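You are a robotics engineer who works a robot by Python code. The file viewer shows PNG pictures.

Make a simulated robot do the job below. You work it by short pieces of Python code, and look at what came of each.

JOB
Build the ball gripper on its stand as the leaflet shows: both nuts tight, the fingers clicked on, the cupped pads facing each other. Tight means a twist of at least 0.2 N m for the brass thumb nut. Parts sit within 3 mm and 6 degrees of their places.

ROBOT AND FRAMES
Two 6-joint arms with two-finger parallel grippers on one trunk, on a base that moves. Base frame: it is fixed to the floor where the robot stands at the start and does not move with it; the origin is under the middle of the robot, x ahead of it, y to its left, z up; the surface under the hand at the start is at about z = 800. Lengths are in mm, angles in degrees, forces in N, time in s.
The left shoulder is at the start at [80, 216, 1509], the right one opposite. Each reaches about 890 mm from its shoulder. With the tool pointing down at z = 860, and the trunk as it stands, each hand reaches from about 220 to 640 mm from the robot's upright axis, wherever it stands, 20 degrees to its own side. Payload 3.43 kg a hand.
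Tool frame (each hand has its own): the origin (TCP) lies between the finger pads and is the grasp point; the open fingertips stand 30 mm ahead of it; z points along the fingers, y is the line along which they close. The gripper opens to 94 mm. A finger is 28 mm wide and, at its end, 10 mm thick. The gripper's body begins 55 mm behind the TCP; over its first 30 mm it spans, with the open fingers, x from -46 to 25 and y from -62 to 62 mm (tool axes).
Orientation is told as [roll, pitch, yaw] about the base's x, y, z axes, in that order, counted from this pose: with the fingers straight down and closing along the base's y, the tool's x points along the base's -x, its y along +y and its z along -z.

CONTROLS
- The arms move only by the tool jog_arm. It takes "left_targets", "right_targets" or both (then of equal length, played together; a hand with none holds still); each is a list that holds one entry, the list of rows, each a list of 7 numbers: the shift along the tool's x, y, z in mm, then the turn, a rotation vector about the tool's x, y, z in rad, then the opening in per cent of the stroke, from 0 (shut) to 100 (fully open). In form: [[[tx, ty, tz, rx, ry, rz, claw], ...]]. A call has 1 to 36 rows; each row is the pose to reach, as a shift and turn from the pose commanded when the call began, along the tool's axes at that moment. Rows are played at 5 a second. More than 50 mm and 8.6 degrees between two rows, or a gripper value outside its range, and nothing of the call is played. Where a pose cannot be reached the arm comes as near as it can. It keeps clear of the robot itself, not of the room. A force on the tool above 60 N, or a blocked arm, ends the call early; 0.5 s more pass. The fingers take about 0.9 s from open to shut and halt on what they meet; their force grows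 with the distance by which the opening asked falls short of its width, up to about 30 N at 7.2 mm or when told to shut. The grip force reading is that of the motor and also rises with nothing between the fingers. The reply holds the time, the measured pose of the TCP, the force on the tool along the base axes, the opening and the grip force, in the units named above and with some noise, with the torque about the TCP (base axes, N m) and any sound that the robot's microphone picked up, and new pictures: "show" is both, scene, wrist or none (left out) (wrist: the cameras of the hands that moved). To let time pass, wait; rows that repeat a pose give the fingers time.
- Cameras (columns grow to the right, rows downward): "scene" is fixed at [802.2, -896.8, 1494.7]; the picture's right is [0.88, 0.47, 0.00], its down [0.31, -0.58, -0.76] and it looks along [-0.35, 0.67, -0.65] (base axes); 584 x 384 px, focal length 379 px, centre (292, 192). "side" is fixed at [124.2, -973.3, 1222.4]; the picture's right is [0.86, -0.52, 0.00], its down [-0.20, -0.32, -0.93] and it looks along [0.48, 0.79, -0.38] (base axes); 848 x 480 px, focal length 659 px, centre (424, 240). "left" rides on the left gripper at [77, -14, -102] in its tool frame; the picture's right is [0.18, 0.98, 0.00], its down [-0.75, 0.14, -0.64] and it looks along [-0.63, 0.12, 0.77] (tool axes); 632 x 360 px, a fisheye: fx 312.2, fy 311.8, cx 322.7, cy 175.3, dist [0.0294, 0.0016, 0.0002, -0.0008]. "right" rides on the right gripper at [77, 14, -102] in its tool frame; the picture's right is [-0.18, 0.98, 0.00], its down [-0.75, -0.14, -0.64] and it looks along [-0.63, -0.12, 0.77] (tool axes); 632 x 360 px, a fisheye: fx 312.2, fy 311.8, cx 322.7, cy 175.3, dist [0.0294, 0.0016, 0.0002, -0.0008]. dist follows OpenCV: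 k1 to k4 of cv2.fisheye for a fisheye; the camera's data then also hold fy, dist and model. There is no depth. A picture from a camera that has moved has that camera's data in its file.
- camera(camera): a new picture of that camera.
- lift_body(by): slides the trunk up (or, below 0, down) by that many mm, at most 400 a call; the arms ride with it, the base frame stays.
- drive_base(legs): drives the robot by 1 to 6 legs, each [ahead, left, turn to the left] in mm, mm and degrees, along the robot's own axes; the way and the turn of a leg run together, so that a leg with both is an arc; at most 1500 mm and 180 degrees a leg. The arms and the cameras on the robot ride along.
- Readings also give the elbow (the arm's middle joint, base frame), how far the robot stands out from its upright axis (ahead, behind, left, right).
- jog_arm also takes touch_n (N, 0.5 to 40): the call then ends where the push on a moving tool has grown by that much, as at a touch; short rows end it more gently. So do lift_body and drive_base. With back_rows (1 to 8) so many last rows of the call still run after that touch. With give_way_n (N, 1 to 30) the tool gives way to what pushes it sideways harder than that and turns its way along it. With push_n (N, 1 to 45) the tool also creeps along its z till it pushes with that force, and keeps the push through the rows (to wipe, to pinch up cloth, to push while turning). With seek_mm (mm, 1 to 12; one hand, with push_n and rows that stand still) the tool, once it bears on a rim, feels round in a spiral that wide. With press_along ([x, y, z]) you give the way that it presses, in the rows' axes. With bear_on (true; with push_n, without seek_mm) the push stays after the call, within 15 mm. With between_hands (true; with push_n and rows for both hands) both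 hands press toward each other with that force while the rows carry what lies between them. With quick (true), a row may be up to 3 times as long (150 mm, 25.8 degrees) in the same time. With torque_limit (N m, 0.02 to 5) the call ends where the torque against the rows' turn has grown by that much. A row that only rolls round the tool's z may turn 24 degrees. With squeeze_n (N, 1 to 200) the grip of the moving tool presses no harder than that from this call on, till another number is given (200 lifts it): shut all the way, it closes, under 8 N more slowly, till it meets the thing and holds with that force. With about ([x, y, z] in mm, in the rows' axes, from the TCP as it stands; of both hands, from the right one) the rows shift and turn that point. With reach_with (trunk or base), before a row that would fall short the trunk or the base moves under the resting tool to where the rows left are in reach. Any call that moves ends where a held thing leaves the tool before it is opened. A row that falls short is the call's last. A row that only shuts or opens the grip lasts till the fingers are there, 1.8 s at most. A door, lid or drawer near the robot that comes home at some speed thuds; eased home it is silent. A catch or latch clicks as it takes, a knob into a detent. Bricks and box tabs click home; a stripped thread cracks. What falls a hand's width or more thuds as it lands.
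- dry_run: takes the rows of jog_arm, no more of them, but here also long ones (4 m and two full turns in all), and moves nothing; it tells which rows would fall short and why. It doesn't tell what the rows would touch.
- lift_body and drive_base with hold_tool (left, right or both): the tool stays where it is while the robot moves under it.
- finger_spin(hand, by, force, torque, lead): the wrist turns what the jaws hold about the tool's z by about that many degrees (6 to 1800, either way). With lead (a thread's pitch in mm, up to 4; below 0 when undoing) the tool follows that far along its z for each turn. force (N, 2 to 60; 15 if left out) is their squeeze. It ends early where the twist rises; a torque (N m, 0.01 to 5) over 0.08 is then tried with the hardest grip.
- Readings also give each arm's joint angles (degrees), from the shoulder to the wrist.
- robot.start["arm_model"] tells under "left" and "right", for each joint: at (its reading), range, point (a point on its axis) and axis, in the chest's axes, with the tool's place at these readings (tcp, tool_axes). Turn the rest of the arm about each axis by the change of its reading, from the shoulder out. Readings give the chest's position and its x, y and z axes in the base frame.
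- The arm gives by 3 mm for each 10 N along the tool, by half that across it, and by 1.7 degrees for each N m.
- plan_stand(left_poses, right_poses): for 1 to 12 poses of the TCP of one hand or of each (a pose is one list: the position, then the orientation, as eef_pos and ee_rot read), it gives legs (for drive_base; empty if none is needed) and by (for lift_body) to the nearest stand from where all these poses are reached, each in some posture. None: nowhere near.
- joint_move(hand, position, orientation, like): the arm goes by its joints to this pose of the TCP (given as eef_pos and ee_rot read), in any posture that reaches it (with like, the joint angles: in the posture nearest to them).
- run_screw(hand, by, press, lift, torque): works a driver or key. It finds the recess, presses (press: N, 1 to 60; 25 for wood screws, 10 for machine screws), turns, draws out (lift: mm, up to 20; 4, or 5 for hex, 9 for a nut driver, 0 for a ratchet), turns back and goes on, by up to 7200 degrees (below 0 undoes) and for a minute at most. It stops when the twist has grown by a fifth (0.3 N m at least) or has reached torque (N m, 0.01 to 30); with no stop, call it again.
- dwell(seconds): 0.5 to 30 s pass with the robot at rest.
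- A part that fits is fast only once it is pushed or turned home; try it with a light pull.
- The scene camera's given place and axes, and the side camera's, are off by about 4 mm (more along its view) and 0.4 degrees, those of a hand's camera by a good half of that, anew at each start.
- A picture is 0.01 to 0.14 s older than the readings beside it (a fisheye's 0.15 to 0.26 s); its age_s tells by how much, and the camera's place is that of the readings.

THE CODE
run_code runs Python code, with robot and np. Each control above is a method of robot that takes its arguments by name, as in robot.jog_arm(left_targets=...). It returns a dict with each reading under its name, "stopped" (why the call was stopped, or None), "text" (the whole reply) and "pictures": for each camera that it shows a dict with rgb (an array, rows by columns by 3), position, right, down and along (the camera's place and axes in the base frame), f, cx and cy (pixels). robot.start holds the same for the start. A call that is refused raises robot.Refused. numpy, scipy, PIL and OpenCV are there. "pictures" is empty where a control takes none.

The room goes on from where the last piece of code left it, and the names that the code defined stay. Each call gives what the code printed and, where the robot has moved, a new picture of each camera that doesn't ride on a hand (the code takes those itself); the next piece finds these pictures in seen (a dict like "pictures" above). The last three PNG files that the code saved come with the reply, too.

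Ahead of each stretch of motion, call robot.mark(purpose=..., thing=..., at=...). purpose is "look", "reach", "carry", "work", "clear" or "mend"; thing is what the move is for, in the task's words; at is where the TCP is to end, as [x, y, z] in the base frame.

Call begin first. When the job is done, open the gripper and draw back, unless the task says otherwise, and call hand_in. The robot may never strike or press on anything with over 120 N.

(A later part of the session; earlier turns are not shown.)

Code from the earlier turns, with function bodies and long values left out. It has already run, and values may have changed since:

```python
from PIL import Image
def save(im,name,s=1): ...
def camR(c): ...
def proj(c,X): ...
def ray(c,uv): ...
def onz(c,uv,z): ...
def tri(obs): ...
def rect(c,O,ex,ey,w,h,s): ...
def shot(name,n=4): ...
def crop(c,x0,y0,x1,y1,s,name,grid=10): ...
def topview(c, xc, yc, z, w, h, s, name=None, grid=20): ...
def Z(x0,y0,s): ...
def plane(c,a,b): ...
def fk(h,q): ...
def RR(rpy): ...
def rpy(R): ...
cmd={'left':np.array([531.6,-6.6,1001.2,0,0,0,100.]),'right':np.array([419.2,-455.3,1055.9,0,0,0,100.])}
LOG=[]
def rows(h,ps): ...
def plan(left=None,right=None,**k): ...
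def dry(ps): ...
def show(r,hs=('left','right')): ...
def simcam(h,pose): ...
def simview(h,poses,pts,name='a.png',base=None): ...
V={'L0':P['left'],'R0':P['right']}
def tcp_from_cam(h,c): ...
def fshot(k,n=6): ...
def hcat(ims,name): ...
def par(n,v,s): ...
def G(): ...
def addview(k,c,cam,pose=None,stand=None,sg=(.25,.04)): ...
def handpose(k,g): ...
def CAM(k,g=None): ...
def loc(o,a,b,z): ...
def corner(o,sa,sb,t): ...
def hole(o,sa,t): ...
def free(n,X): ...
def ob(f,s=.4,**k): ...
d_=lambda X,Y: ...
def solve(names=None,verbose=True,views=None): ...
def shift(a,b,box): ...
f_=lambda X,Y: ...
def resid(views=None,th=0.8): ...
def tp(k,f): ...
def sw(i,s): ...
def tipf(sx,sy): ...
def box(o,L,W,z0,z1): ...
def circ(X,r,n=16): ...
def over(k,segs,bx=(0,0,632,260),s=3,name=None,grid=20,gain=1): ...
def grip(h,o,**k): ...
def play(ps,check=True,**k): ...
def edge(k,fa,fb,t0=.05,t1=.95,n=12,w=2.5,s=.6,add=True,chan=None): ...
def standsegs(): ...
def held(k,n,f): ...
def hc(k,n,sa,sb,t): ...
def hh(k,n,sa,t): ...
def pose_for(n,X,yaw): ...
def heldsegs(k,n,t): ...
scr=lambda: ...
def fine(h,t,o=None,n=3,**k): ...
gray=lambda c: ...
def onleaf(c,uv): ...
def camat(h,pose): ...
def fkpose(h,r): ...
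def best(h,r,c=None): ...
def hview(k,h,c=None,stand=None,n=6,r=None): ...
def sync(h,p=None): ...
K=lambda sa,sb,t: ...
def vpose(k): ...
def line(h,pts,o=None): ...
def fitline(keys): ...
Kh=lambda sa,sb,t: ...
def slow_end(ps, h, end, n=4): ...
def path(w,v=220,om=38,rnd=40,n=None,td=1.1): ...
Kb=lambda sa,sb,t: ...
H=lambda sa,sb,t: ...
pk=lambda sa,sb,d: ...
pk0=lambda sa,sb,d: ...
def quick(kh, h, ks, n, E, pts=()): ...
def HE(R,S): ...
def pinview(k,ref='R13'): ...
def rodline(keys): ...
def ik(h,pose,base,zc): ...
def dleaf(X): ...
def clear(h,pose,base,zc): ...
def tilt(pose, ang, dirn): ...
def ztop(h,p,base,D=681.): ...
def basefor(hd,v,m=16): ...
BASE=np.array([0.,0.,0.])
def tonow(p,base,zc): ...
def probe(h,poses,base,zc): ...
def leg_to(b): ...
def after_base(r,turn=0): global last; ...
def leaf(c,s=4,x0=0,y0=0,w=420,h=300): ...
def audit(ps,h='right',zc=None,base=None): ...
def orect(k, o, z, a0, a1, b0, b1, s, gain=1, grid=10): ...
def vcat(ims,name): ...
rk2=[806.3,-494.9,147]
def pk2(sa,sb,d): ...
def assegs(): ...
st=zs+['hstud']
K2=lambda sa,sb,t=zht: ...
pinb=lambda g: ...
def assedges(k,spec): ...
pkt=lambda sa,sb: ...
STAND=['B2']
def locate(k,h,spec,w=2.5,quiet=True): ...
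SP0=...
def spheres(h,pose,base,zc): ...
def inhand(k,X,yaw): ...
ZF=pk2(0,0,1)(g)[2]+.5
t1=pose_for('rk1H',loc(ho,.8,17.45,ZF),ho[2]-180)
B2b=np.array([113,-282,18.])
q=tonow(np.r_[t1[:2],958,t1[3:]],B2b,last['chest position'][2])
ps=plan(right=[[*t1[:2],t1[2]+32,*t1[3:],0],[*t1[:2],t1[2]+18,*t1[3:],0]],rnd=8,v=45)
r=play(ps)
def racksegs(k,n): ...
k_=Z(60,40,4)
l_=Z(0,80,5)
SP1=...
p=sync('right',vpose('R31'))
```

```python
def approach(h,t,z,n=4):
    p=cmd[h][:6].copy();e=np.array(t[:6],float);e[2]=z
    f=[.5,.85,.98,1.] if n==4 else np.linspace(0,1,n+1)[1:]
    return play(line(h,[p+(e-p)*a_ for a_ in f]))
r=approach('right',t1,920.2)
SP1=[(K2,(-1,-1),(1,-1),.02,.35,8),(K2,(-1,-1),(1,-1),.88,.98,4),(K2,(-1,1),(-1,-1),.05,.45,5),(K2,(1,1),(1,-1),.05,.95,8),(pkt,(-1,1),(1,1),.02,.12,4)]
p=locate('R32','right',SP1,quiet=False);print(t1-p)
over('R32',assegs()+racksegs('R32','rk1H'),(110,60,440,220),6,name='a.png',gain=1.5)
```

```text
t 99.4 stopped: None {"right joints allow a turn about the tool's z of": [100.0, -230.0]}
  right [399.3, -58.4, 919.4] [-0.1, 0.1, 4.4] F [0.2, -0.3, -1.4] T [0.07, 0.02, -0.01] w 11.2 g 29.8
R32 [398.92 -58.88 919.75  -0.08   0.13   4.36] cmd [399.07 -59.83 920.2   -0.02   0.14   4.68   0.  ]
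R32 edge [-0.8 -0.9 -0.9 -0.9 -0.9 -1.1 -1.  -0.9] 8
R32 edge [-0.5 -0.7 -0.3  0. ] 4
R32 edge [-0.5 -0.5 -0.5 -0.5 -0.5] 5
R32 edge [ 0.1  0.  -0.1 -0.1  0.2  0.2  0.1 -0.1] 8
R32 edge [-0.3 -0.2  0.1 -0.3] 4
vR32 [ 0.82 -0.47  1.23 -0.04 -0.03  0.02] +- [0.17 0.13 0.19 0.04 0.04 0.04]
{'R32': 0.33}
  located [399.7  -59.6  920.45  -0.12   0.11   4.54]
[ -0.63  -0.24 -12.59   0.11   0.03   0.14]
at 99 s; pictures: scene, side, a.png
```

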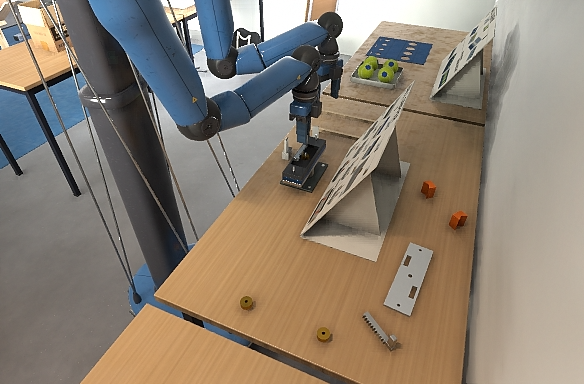

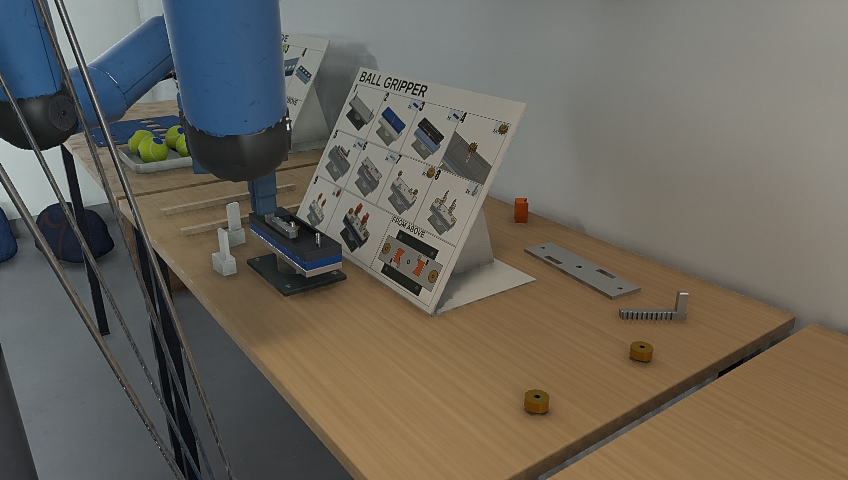

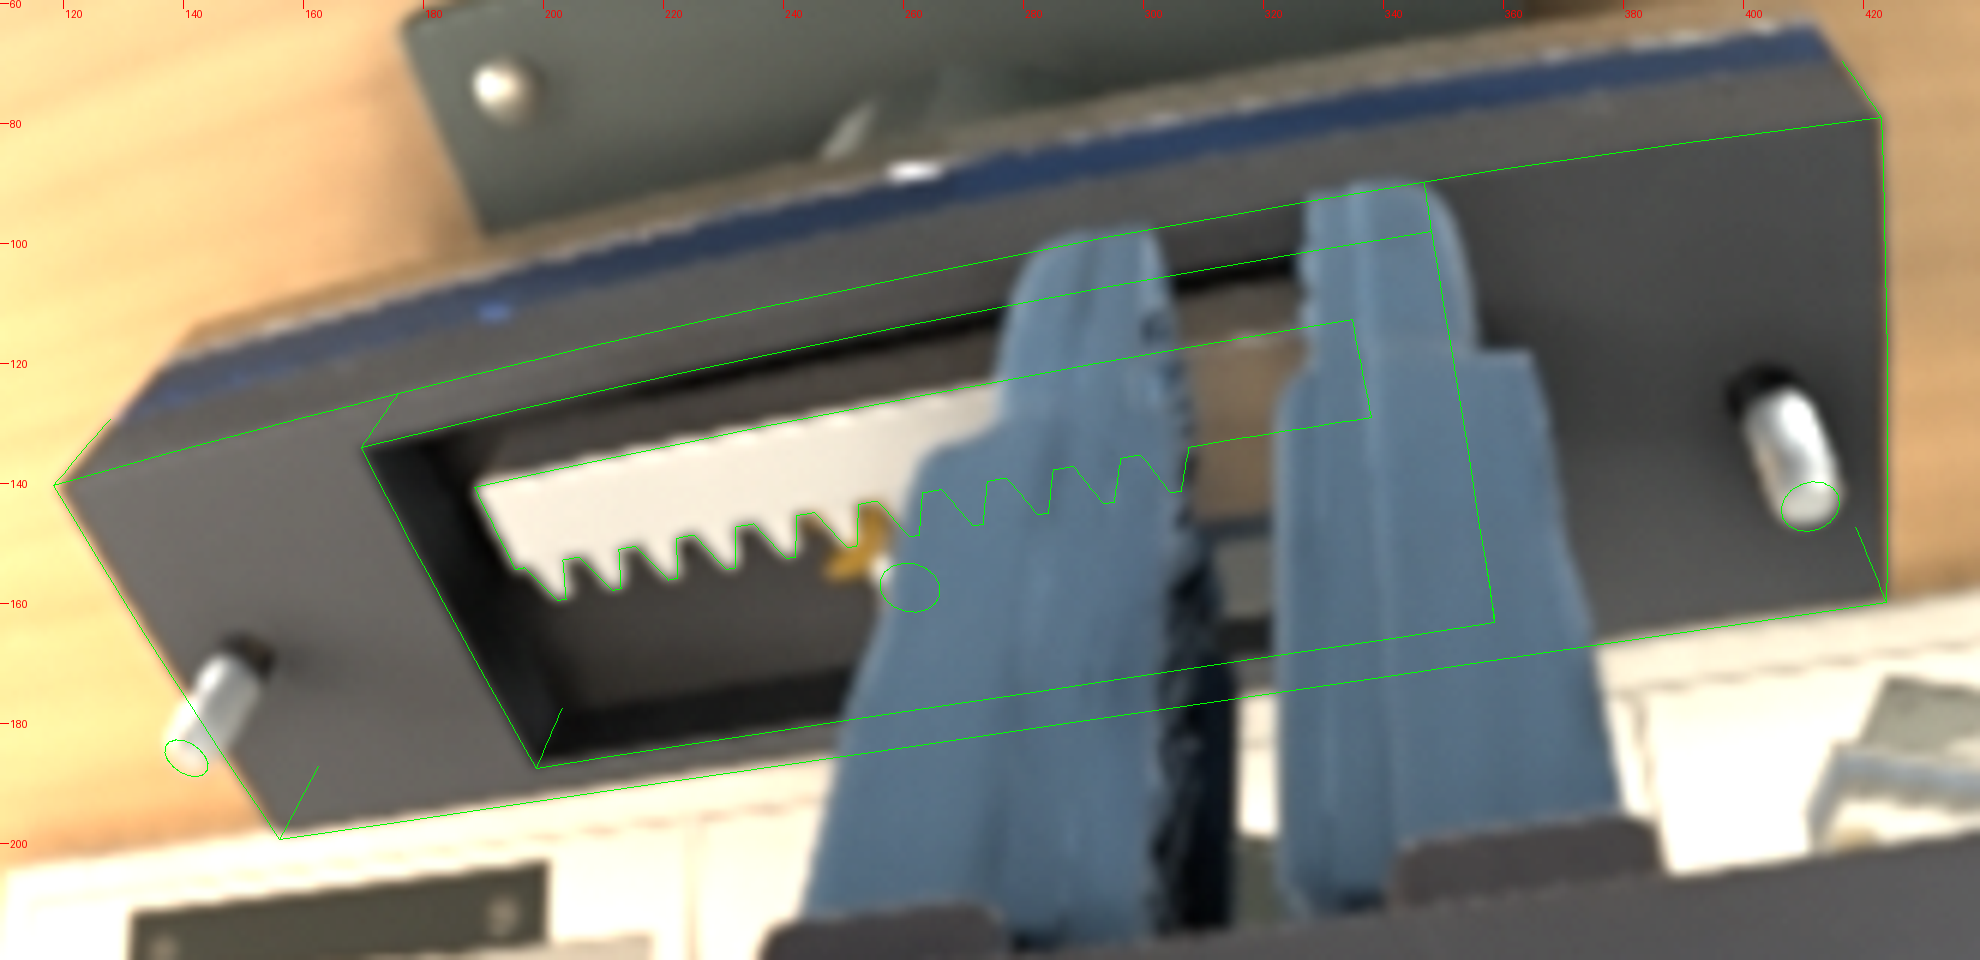

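```python
x,y=p[0]-.45,p[1]-.2
r=play(line('right',[[x,y,z] for z in (919.8,919,918.2,917.4,916.5,915.3,913.5,911.5,909.7,908.4,907.3,906.3)]),touch_n=3.5)
p=locate('R33','right',SP1);print(t1-p)
over('R33',assegs()+racksegs('R33','rk1H'),(100,60,440,220),6,name='a.png',gain=1.5)
```

```text
t 102.2 stopped: stopped in row 12 (right hand): the force on the tool changed by as much as was asked; the commanded pose now lies on the row's line, as far along as the tool got {"right joints allow a turn about the tool's z of": [100.0, -230.0], 'stopped in row 12 (right hand)': "the force on the tool changed by as much as was asked; the commanded pose now lies on the row's line, as far along as the tool got"}
  right [399.7, -59.5, 910.0] [0.0, 0.1, 4.4] F [0.0, 0.3, 0.4] T [0.04, -0.03, 0.0] w 11.2 g 29.8
R33 [398.31 -58.4  909.96  -0.08   0.13   4.36] cmd [399.7 -59.5 910.    0.    0.1   4.4   0. ]
vR33 [ 0.32 -0.12  0.39  0.   -0.02 -0.01] +- [0.18 0.12 0.18 0.04 0.04 0.04]
{'R33': 0.36}
  located [398.6  -58.76 909.82  -0.07   0.11   4.51]
[ 0.47 -1.07 -1.96  0.06  0.03  0.16]
at 102 s; pictures: scene, side
```

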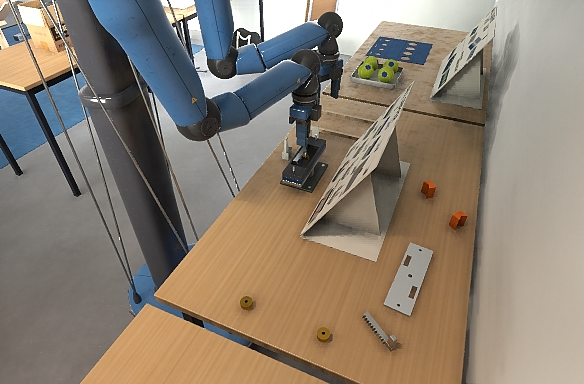

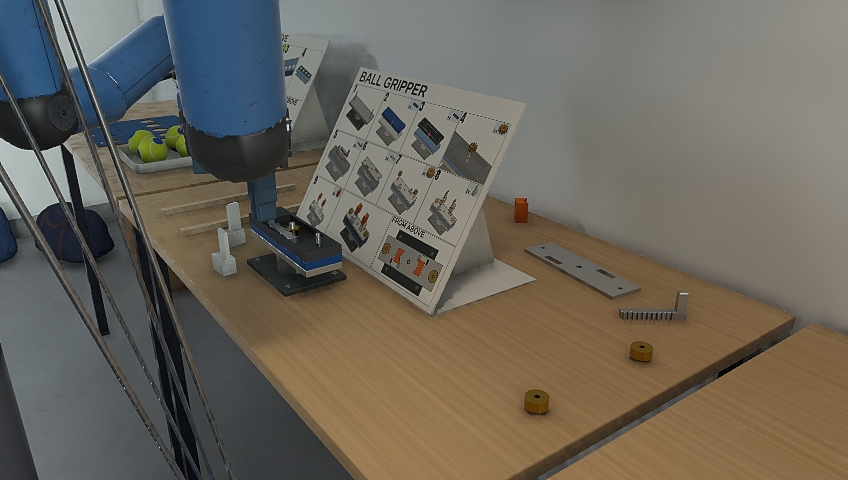

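```python
over('R33',assegs()+racksegs('R33','rk1H'),(100,60,440,220),5,name='r33.png',gain=1.5)
hview('L33','left',stand='B2b')
hcat([over('L33',[],(20,150,150,250),7,gain=1.6),over(fshot('side'),[],(245,195,335,265),10,gain=1.7)],'l33.png')
```

```text
L33 [370.92 153.77 941.76   0.13  -0.18 -22.05] cmd [370.2  153.84 942.06   0.16  -0.27 -22.02  78.  ]
at 102 s; pictures: r33.png, l33.png
```

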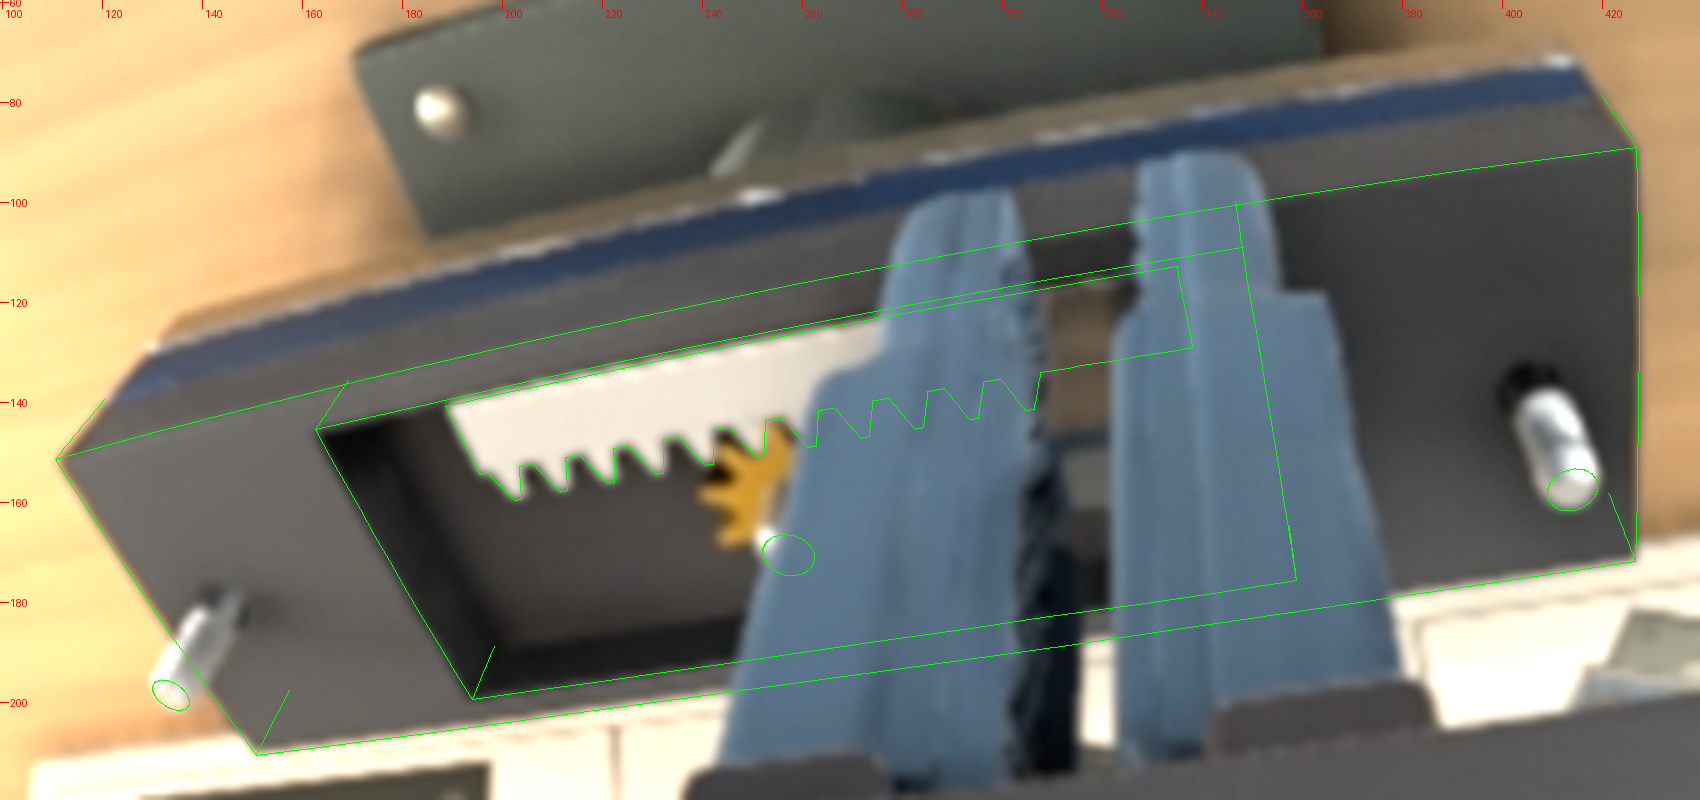

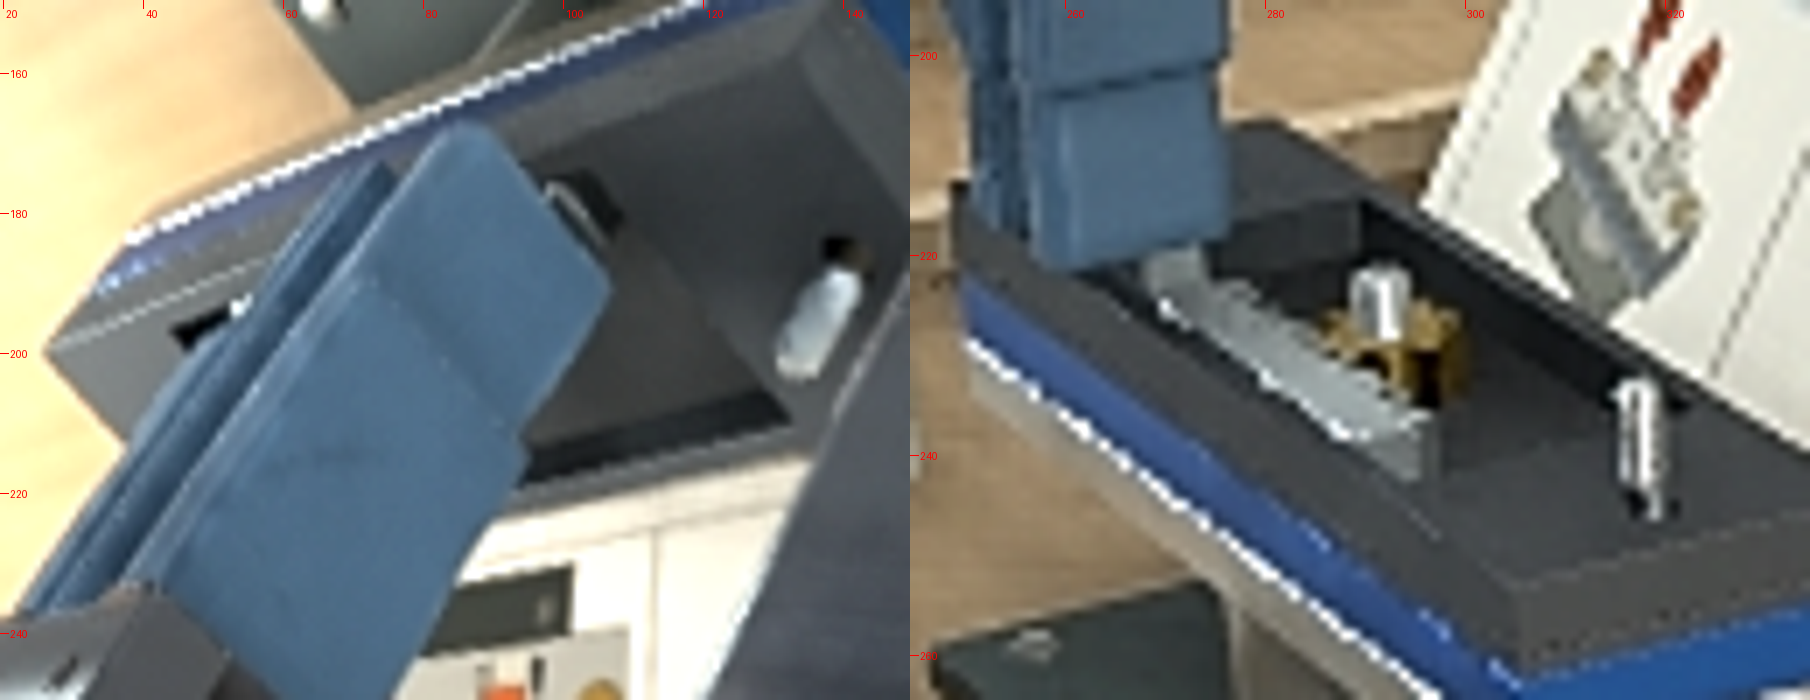

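```python
robot.mark(purpose='clear',thing='first rack',at=[399,-59,955])
grip('right',26,check=False)
p=cmd['right'].copy();X=loc(rk2,0,0,849)
robot.mark(purpose='reach',thing='second rack',at=[float(v) for v in X])
ps=plan(right=[[p[0],p[1],958,0,0,4.5,26],[520,-440,945,0,0,35,32],[X[0]-5,X[1],925,0,0,57,34],[X[0],X[1],885,0,0,57,34]],rnd=[22,130,30],v=230);audit(ps)
r=play(ps)
hview('R34','right',stand='B2b');hview('L34','left',stand='B2b')
vcat([orect('R34',rk2,811,-25,95,-20,20,12),orect('R34',rk2,838,-25,95,-20,20,12)],'r34.png')
hcat([orect('L34',G()['stand'],870.4,-60,60,-30,30,9,1.8),over(fshot('side'),[],(245,195,335,265),8,gain=1.7)],'l34.png')
```

```text
t 103.2 stopped: None {'left_mean force': [0.01, 0.19, 0.09], 'right_mean force': [0.02, 0.34, 0.05], "right joints allow a turn about the tool's z of": [100.0, -230.0]}
  right [399.6, -59.6, 909.7] [0.0, 0.1, 4.4] F [0.0, 0.3, -0.5] T [0.0, 0.0, -0.01] w 24.2 g 0.2
21 [(126, 438, 91, -103), (137, 438, 94, -107), (141, 445, 101, -111), (131, 456, 108, -112), (120, 466, 113, -113), (110, 477, 117, -113), (99, 487, 121, -113), (88, 497, 123, -112), (81, 509, 124, -112), (80, 527, 123, -111), (81, 553, 120, -111), (87, 587, 114, -111), (93, 628, 107, -109), (99, 672, 98, -107), (113, 716, 88, -104), (135, 760, 76, -100), (139, 798, 64, -94), (138, 813, 54, -88), (137, 815, 50, -85), (136, 815, 49, -84), (136, 815, 48, -84)]
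every row is in reach
t 107.7 stopped: None {"right joints allow a turn about the tool's z of": [230.0, -110.0]}
  right [805.7, -498.1, 882.4] [0.4, -0.1, 56.6] F [-0.2, 0.1, -0.2] T [0.01, 0.0, 0.01] w 30.1 g 0.0
R34 [ 804.41 -497.54  881.69    0.36   -0.01   56.66] cmd [ 806.3 -494.9  885.     0.     0.    57.    34. ]
L34 [370.92 153.52 941.99   0.17  -0.18 -22.05] cmd [370.2  153.84 942.06   0.16  -0.27 -22.02  78.  ]
at 108 s; pictures: scene, side, r34.png, l34.png
```

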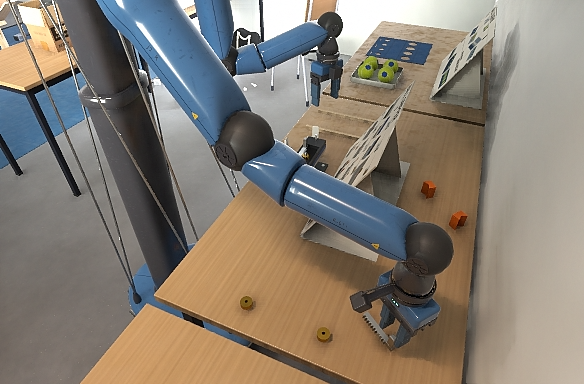

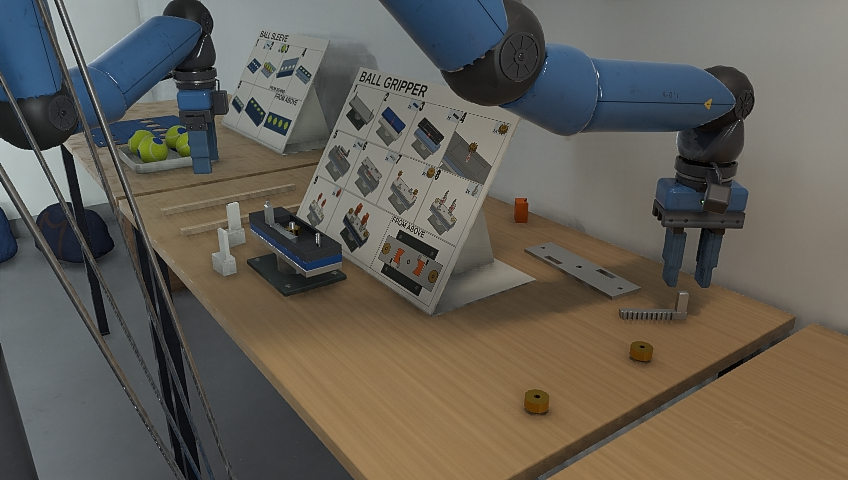

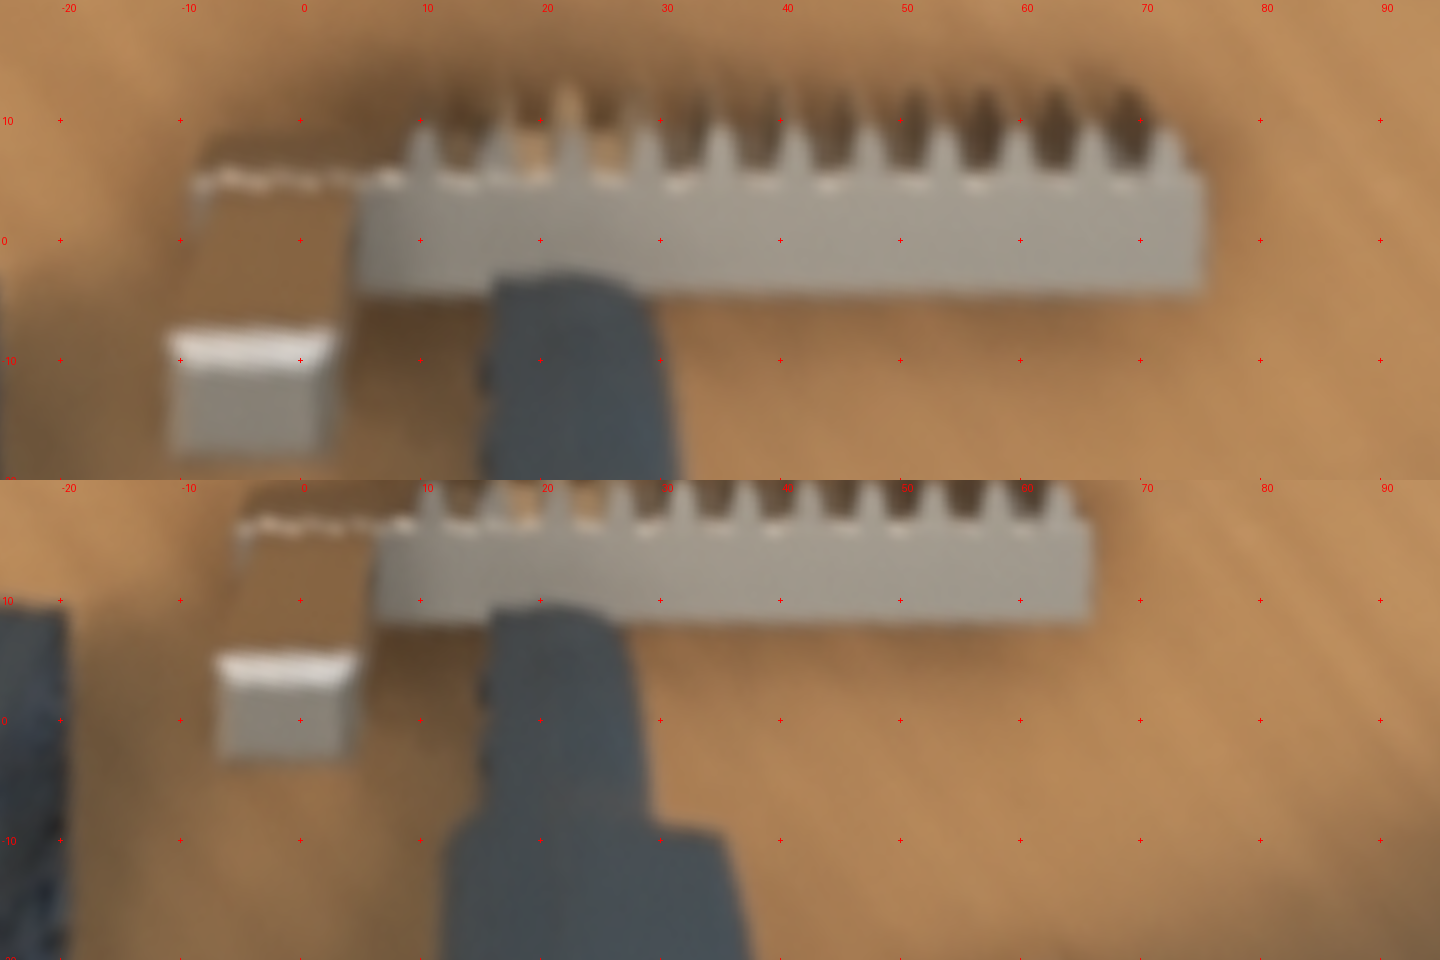

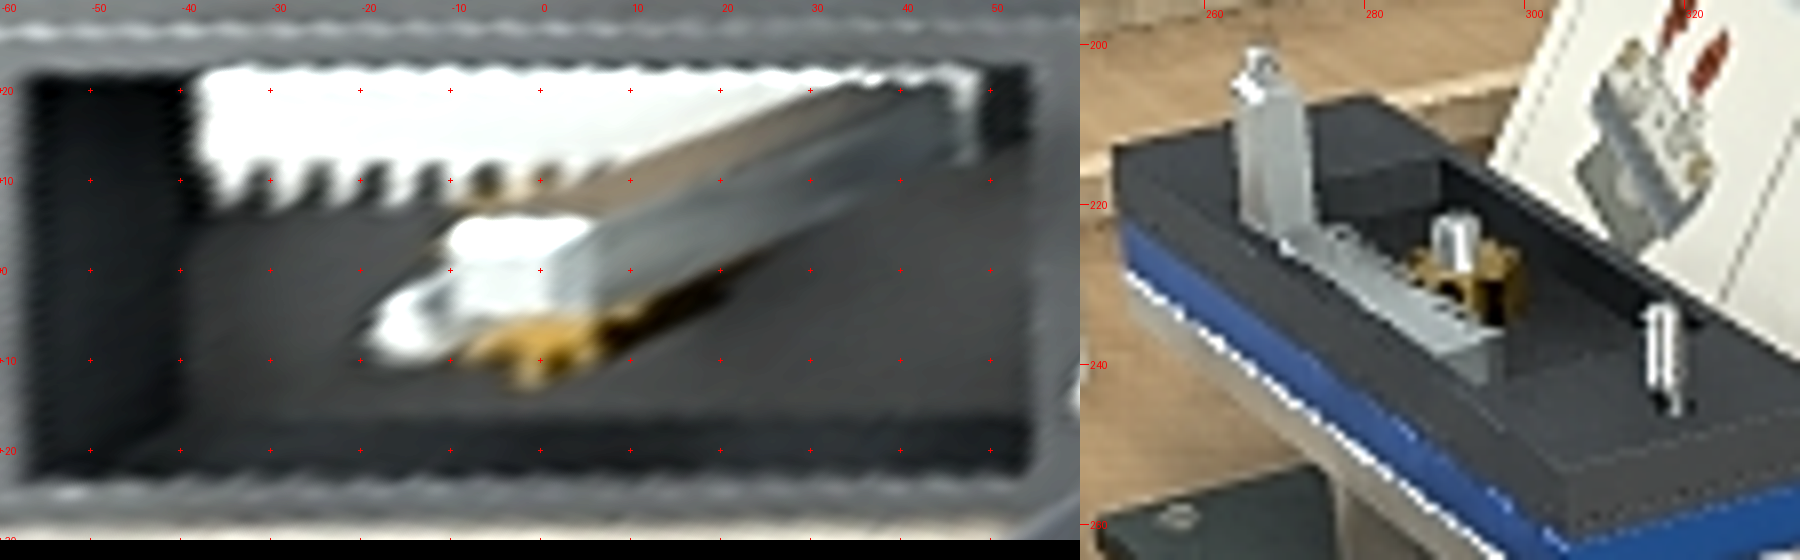

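```python
import inspect
sync('right',vpose('R34'))
print(cmd['right'],rk2,G()['rk1H'] if 'rk1H' in G() else [k for k in G() if 'rk' in k])
c=shot('right',4)
Image.fromarray(c['rgb']).resize((1264,720),Image.LANCZOS).save('a1.png')
orect('R34',rk2,838,-30,100,-30,30,6,1.3).save('a2.png')
print(SP0,SP1)
for l in LOG[-12:]: print(l[0]['right'], l[1]['text'][:100].replace('\n',' '))
```

```text
[ 805.63 -496.62  881.15    0.36   -0.01   56.82   34.  ] [806.3, -494.9, 147] [  7.11 -39.54 -47.74   0.14   0.01 -89.72]
[(<function <lambda> at 0x7f9a73b88680>, (-1, -1), (1, -1), 0.02, 0.18, 5), (<function <lambda> at 0x7f9a73b88680>, (-1, -1), (1, -1), 0.68, 0.98, 8), (<function <lambda> at 0x7f9a73b88680>, (-1, 1), (-1, -1), 0.05, 0.55, 5), (<function <lambda> at 0x7f9a73b88680>, (1, 1), (1, -1), 0.05, 0.55, 5), (<function <lambda> at 0x7f9a73b8bf60>, (-1, 1), (1, 1), 0.05, 0.95, 12)] [(<function <lambda> at 0x7f9a73b88680>, (-1, -1), (1, -1), 0.02, 0.35, 8), (<function <lambda> at 0x7f9a73b88680>, (-1, -1), (1, -1), 0.88, 0.98, 4), (<function <lambda> at 0x7f9a73b88680>, (-1, 1), (-1, -1), 0.05, 0.45, 5), (<function <lambda> at 0x7f9a73b88680>, (1, 1), (1, -1), 0.05, 0.95, 8), (<function <lambda> at 0x7f9a73b8bf60>, (-1, 1), (1, 1), 0.02, 0.12, 4)]
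[425.1 -98.3 894.4  -0.1   0.    5.6   0. ] clock: 84.8 left_eef_pos: [419.4, 133.7, 942.5] left_ee_rot: [0.2, -0.2, -26.4] left_wrist_force: [0
[424.04 -98.28 892.73  -0.11  -0.02   5.59  34.  ] clock: 85.7 left_eef_pos: [419.5, 133.7, 942.6] left_ee_rot: [0.2, -0.2, -26.4] left_wrist_force: [-
[ 548.78 -364.51  885.      0.      0.     25.5    34.  ] clock: 88.9 left_eef_pos: [419.5, 133.6, 942.6] left_ee_rot: [0.2, -0.2, -26.6] left_wrist_force: [0
[ 549.99 -364.71  848.5     0.      0.     25.8    26.  ] clock: 91.0 left_eef_pos: [419.4, 133.6, 942.6] left_ee_rot: [0.2, -0.2, -26.5] left_wrist_force: [-
[ 549.99 -364.71  848.5     0.      0.     25.8     0.  ] clock: 91.7 left_eef_pos: [419.5, 133.6, 942.6] left_ee_rot: [0.2, -0.2, -26.5] left_wrist_force: [-
[430.56 -81.68 958.    -0.02   0.14   0.25   0.  ] clock: 95.2 left_eef_pos: [419.5, 133.6, 942.6] left_ee_rot: [0.2, -0.2, -26.5] left_wrist_force: [0
[430.56 -81.68 958.    -0.02   0.14   0.25   0.  ] clock: 96.7 left_eef_pos: [370.4, 154.6, 942.6] left_ee_rot: [0.2, -0.3, -22.0] left_wrist_force: [-
[399.07 -59.83 925.86  -0.02   0.14   4.68   0.  ] clock: 98.5 left_eef_pos: [371.3, 155.1, 943.0] left_ee_rot: [0.2, -0.2, -22.0] left_wrist_force: [0
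[399.07 -59.83 920.2   -0.02   0.14   4.68   0.  ] clock: 99.4 left_eef_pos: [371.4, 155.3, 942.9] left_ee_rot: [0.2, -0.2, -22.0] left_wrist_force: [-
[399.7 -59.5 910.    0.    0.1   4.4   0. ] clock: 102.2 left_eef_pos: [371.4, 155.2, 942.8] left_ee_rot: [0.1, -0.2, -22.0] left_wrist_force: [
[398.6  -58.76 909.82  -0.07   0.11   4.51  26.  ] clock: 103.2 left_eef_pos: [371.3, 155.1, 943.0] left_ee_rot: [0.2, -0.2, -22.0] left_wrist_force: [
[ 806.3 -494.9  885.     0.     0.    57.    34. ] clock: 107.7 left_eef_pos: [371.4, 155.0, 943.0] left_ee_rot: [0.2, -0.2, -22.0] left_wrist_force: [
at 108 s; pictures: a1.png, a2.png
```

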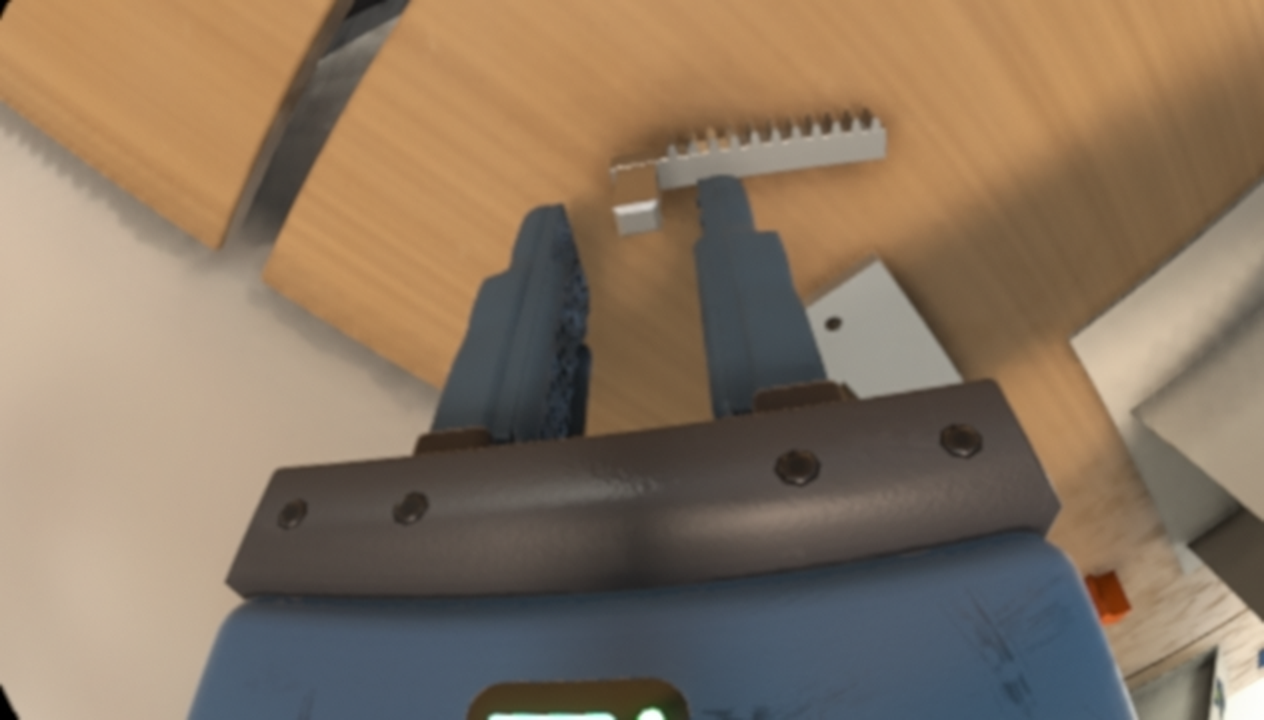

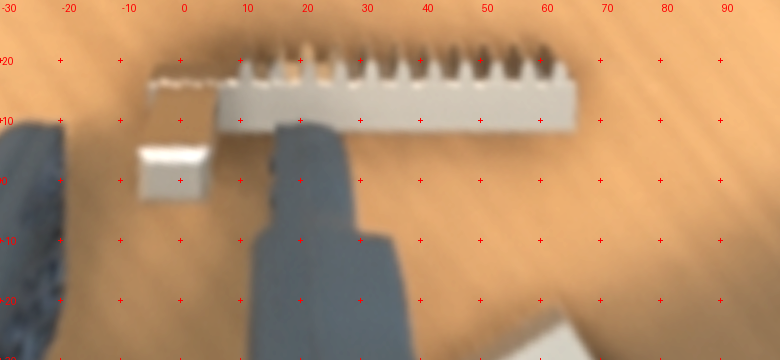

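```python
t=np.r_[loc(rk2,-1.3,0.4,849),0,0,57.1]
robot.mark(purpose='reach',thing='second rack',at=[float(x) for x in t[:3]])
p=cmd['right'][:6].copy()
ps=line('right',[p+(t-p)*f for f in (.3,.65,.9,.99,1)],26)
play(ps)
hview('R35','right',stand='B2b')
grip('right',0,check=False)
hview('R36','right',stand='B2b')
vcat([orect('R35',rk2,811,-30,100,-25,25,8,1.3),orect('R36',rk2,811,-30,100,-25,25,8,1.3)],'a3.png')
```

```text
t 108.9 stopped: None {"right joints allow a turn about the tool's z of": [230.0, -110.0]}
  right [805.9, -495.8, 850.2] [0.0, 0.2, 57.1] F [-0.9, -0.3, 0.5] T [0.0, 0.0, -0.03] w 24.0 g 0.0
R35 [ 805.37 -495.89  850.1    -0.03    0.21   57.14] cmd [ 807.17 -495.94  849.      0.      0.     57.1    26.  ]
t 109.7 stopped: None {'left_mean force': [0.38, 0.2, -0.07], 'right_mean force': [-0.13, 0.16, -0.14], "right joints allow a turn about the tool's z of": [230.0, -110.0]}
  right [806.2, -495.9, 849.9] [0.0, 0.2, 57.1] F [-0.5, 0.0, 0.4] T [0.01, 0.04, -0.01] w 11.3 g 30.0
R36 [ 805.16 -495.98  849.14    0.02    0.22   57.14] cmd [ 807.17 -495.94  849.      0.      0.     57.1     0.  ]
at 110 s; pictures: scene, side, a3.png
```

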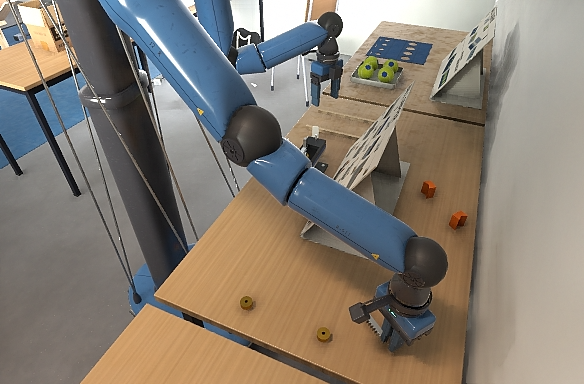

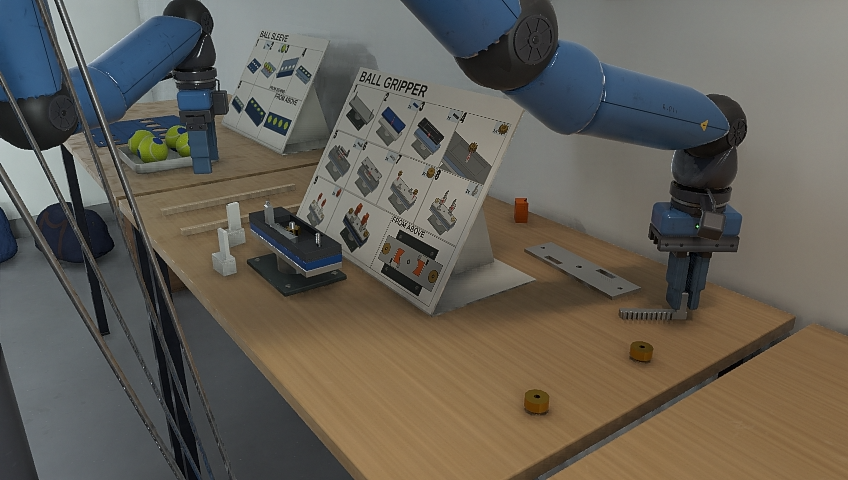

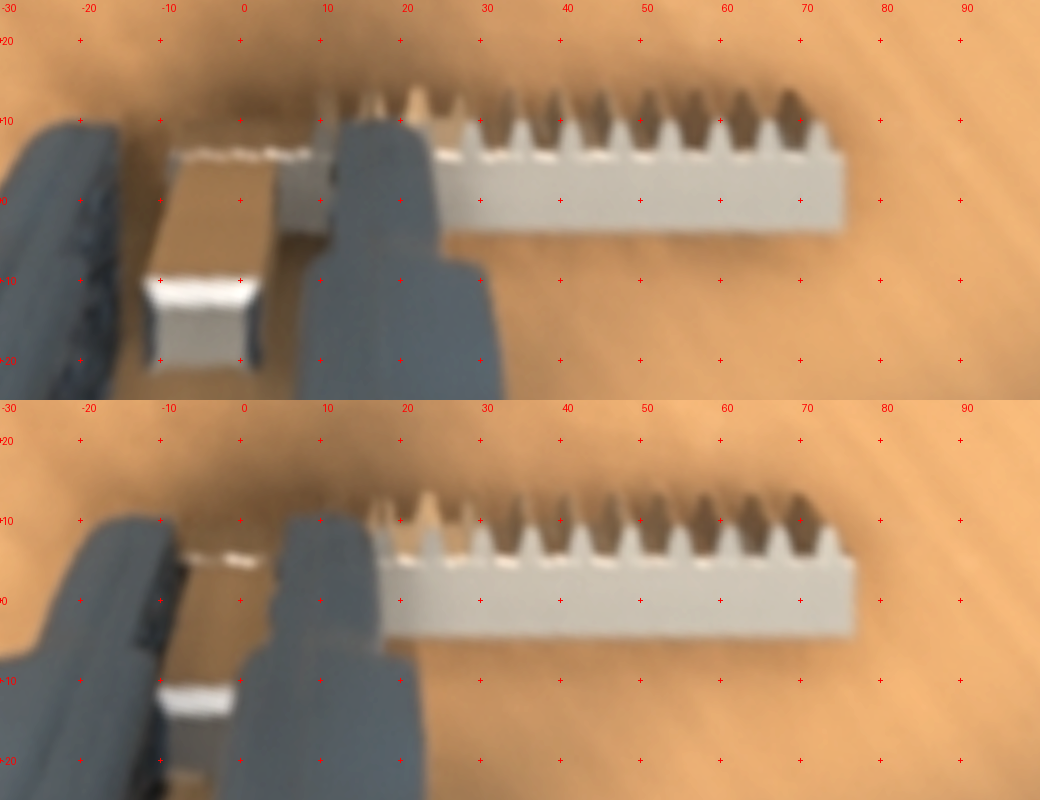

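```python
par('rk2H',inhand('R36',loc(rk2,39.35,0.35,801),147.1),[.3]*3+[.3]*3)
print(G()['rk2H'],ZF)
over('R36',racksegs('R36','rk2H'),(280,70,480,170),6,'a4.png')
T2=pose_for('rk2H',loc(G()['hous2'],-0.5,-17.45,ZF),G()['hous2'][2]);print(T2)
sync('right',vpose('R36'))
p=cmd['right']
ps=plan(right=[[p[0]-3,p[1],905,0,0,57,0],[560,-462,950,0,0,27,0],[452,-330,958,0,0,12,0],[T2[0],T2[1]-12,958,T2[3],T2[4],T2[5],0],[T2[0],T2[1],945,T2[3],T2[4],T2[5],0]],rnd=[35,90,80,12])
print(ps['right'].round(0));audit(ps)
```

```text
[  0.14  39.48 -47.62  -0.22   0.02  89.8 ] 860.1122366866649
[ 447.74 -136.31  907.71    0.02    0.22    5.16]
[[ 806. -495.  852.    0.    0.   57.    0.]
 [ 805. -495.  873.    0.    0.   57.    0.]
 [ 786. -493.  905.    0.    0.   55.    0.]
 [ 745. -487.  916.    0.    0.   50.    0.]
 [ 704. -482.  923.    0.    0.   45.    0.]
 [ 663. -476.  931.    0.    0.   40.    0.]
 [ 621. -469.  938.    0.    0.   35.    0.]
 [ 582. -455.  945.    0.    0.   30.    0.]
 [ 546. -434.  950.    0.    0.   25.    0.]
 [ 514. -405.  953.    0.    0.   21.    0.]
 [ 488. -372.  955.    0.    0.   17.    0.]
 [ 468. -335.  957.    0.    0.   14.    0.]
 [ 455. -294.  958.    0.    0.   11.    0.]
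 [ 450. -252.  958.    0.    0.    9.    0.]
 [ 449. -210.  958.    0.    0.    7.    0.]
 [ 448. -173.  958.    0.    0.    6.    0.]
 [ 448. -148.  955.    0.    0.    5.    0.]
 [ 448. -139.  948.    0.    0.    5.    0.]
 [ 448. -136.  945.    0.    0.    5.    0.]
 [ 448. -136.  945.    0.    0.    5.    0.]]
20 [(134, 816, 37, -76), (135, 814, 46, -82), (136, 795, 61, -92), (134, 753, 76, -98), (117, 711, 87, -103), (106, 668, 97, -107), (100, 628, 106, -109), (100, 591, 114, -111), (100, 556, 120, -112), (97, 528, 125, -113), (98, 504, 127, -113), (106, 487, 128, -113), (114, 477, 126, -113), (116, 475, 122, -114), (114, 477, 117, -114), (112, 479, 112, -113), (110, 481, 108, -112), (105, 481, 106, -111), (104, 481, 105, -110), (104, 481, 105, -110)]
every row is in reach
at 110 s; pictures: scene, side, a4.png
```

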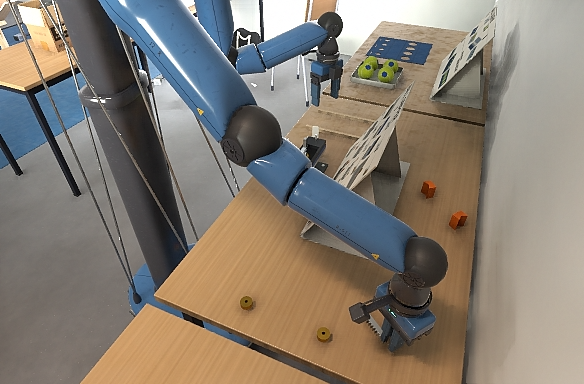

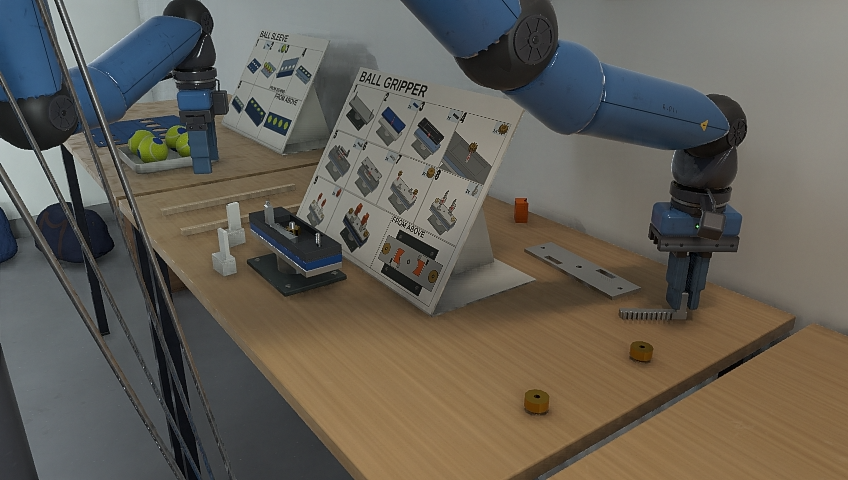

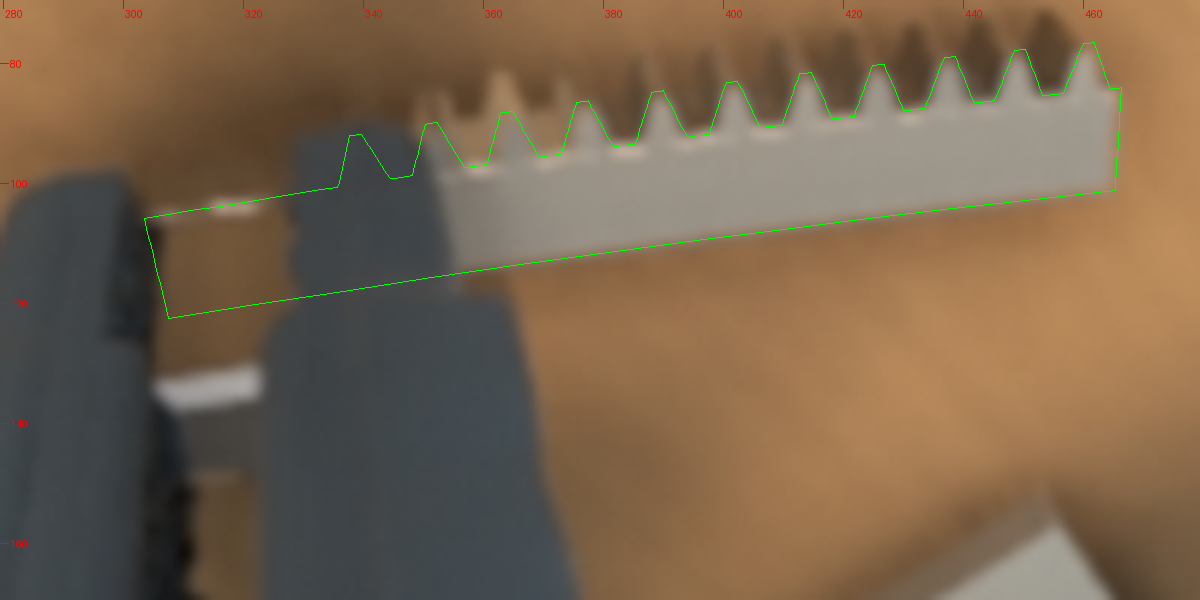

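```python
ps=plan(right=[[p[0]-3,p[1],905,0,0,57,0],[560,-462,950,0,0,27,0],[452,-330,956,0,0,12,0],[T2[0],T2[1]-4,956,T2[3],T2[4],T2[5],0],[T2[0],T2[1],930,T2[3],T2[4],T2[5],0]],rnd=[35,90,80,16])
robot.mark(purpose='carry',thing='second rack',at=[float(x) for x in T2[:3]])
play(ps)
hview('R37','right',stand='B2b')
over('R37',assegs()+racksegs('R37','rk2H'),(200,20,560,220),4,'a5.png',gain=1.5)
cl=shot('left',4);crop(cl['rgb'],0,0,320,240,4,'a6.png',20)
```

```text
t 113.8 stopped: None {"right joints allow a turn about the tool's z of": [110.0, -220.0]}
  right [448.6, -134.8, 928.7] [0.0, 0.2, 4.9] F [0.3, -0.4, -1.6] T [-0.01, 0.02, -0.01] w 11.3 g 30.3
R37 [ 448.42 -135.26  929.35   -0.02    0.16    4.95] cmd [ 447.74 -136.31  930.      0.02    0.22    5.16    0.  ]
at 114 s; pictures: scene, side, a5.png, a6.png
```

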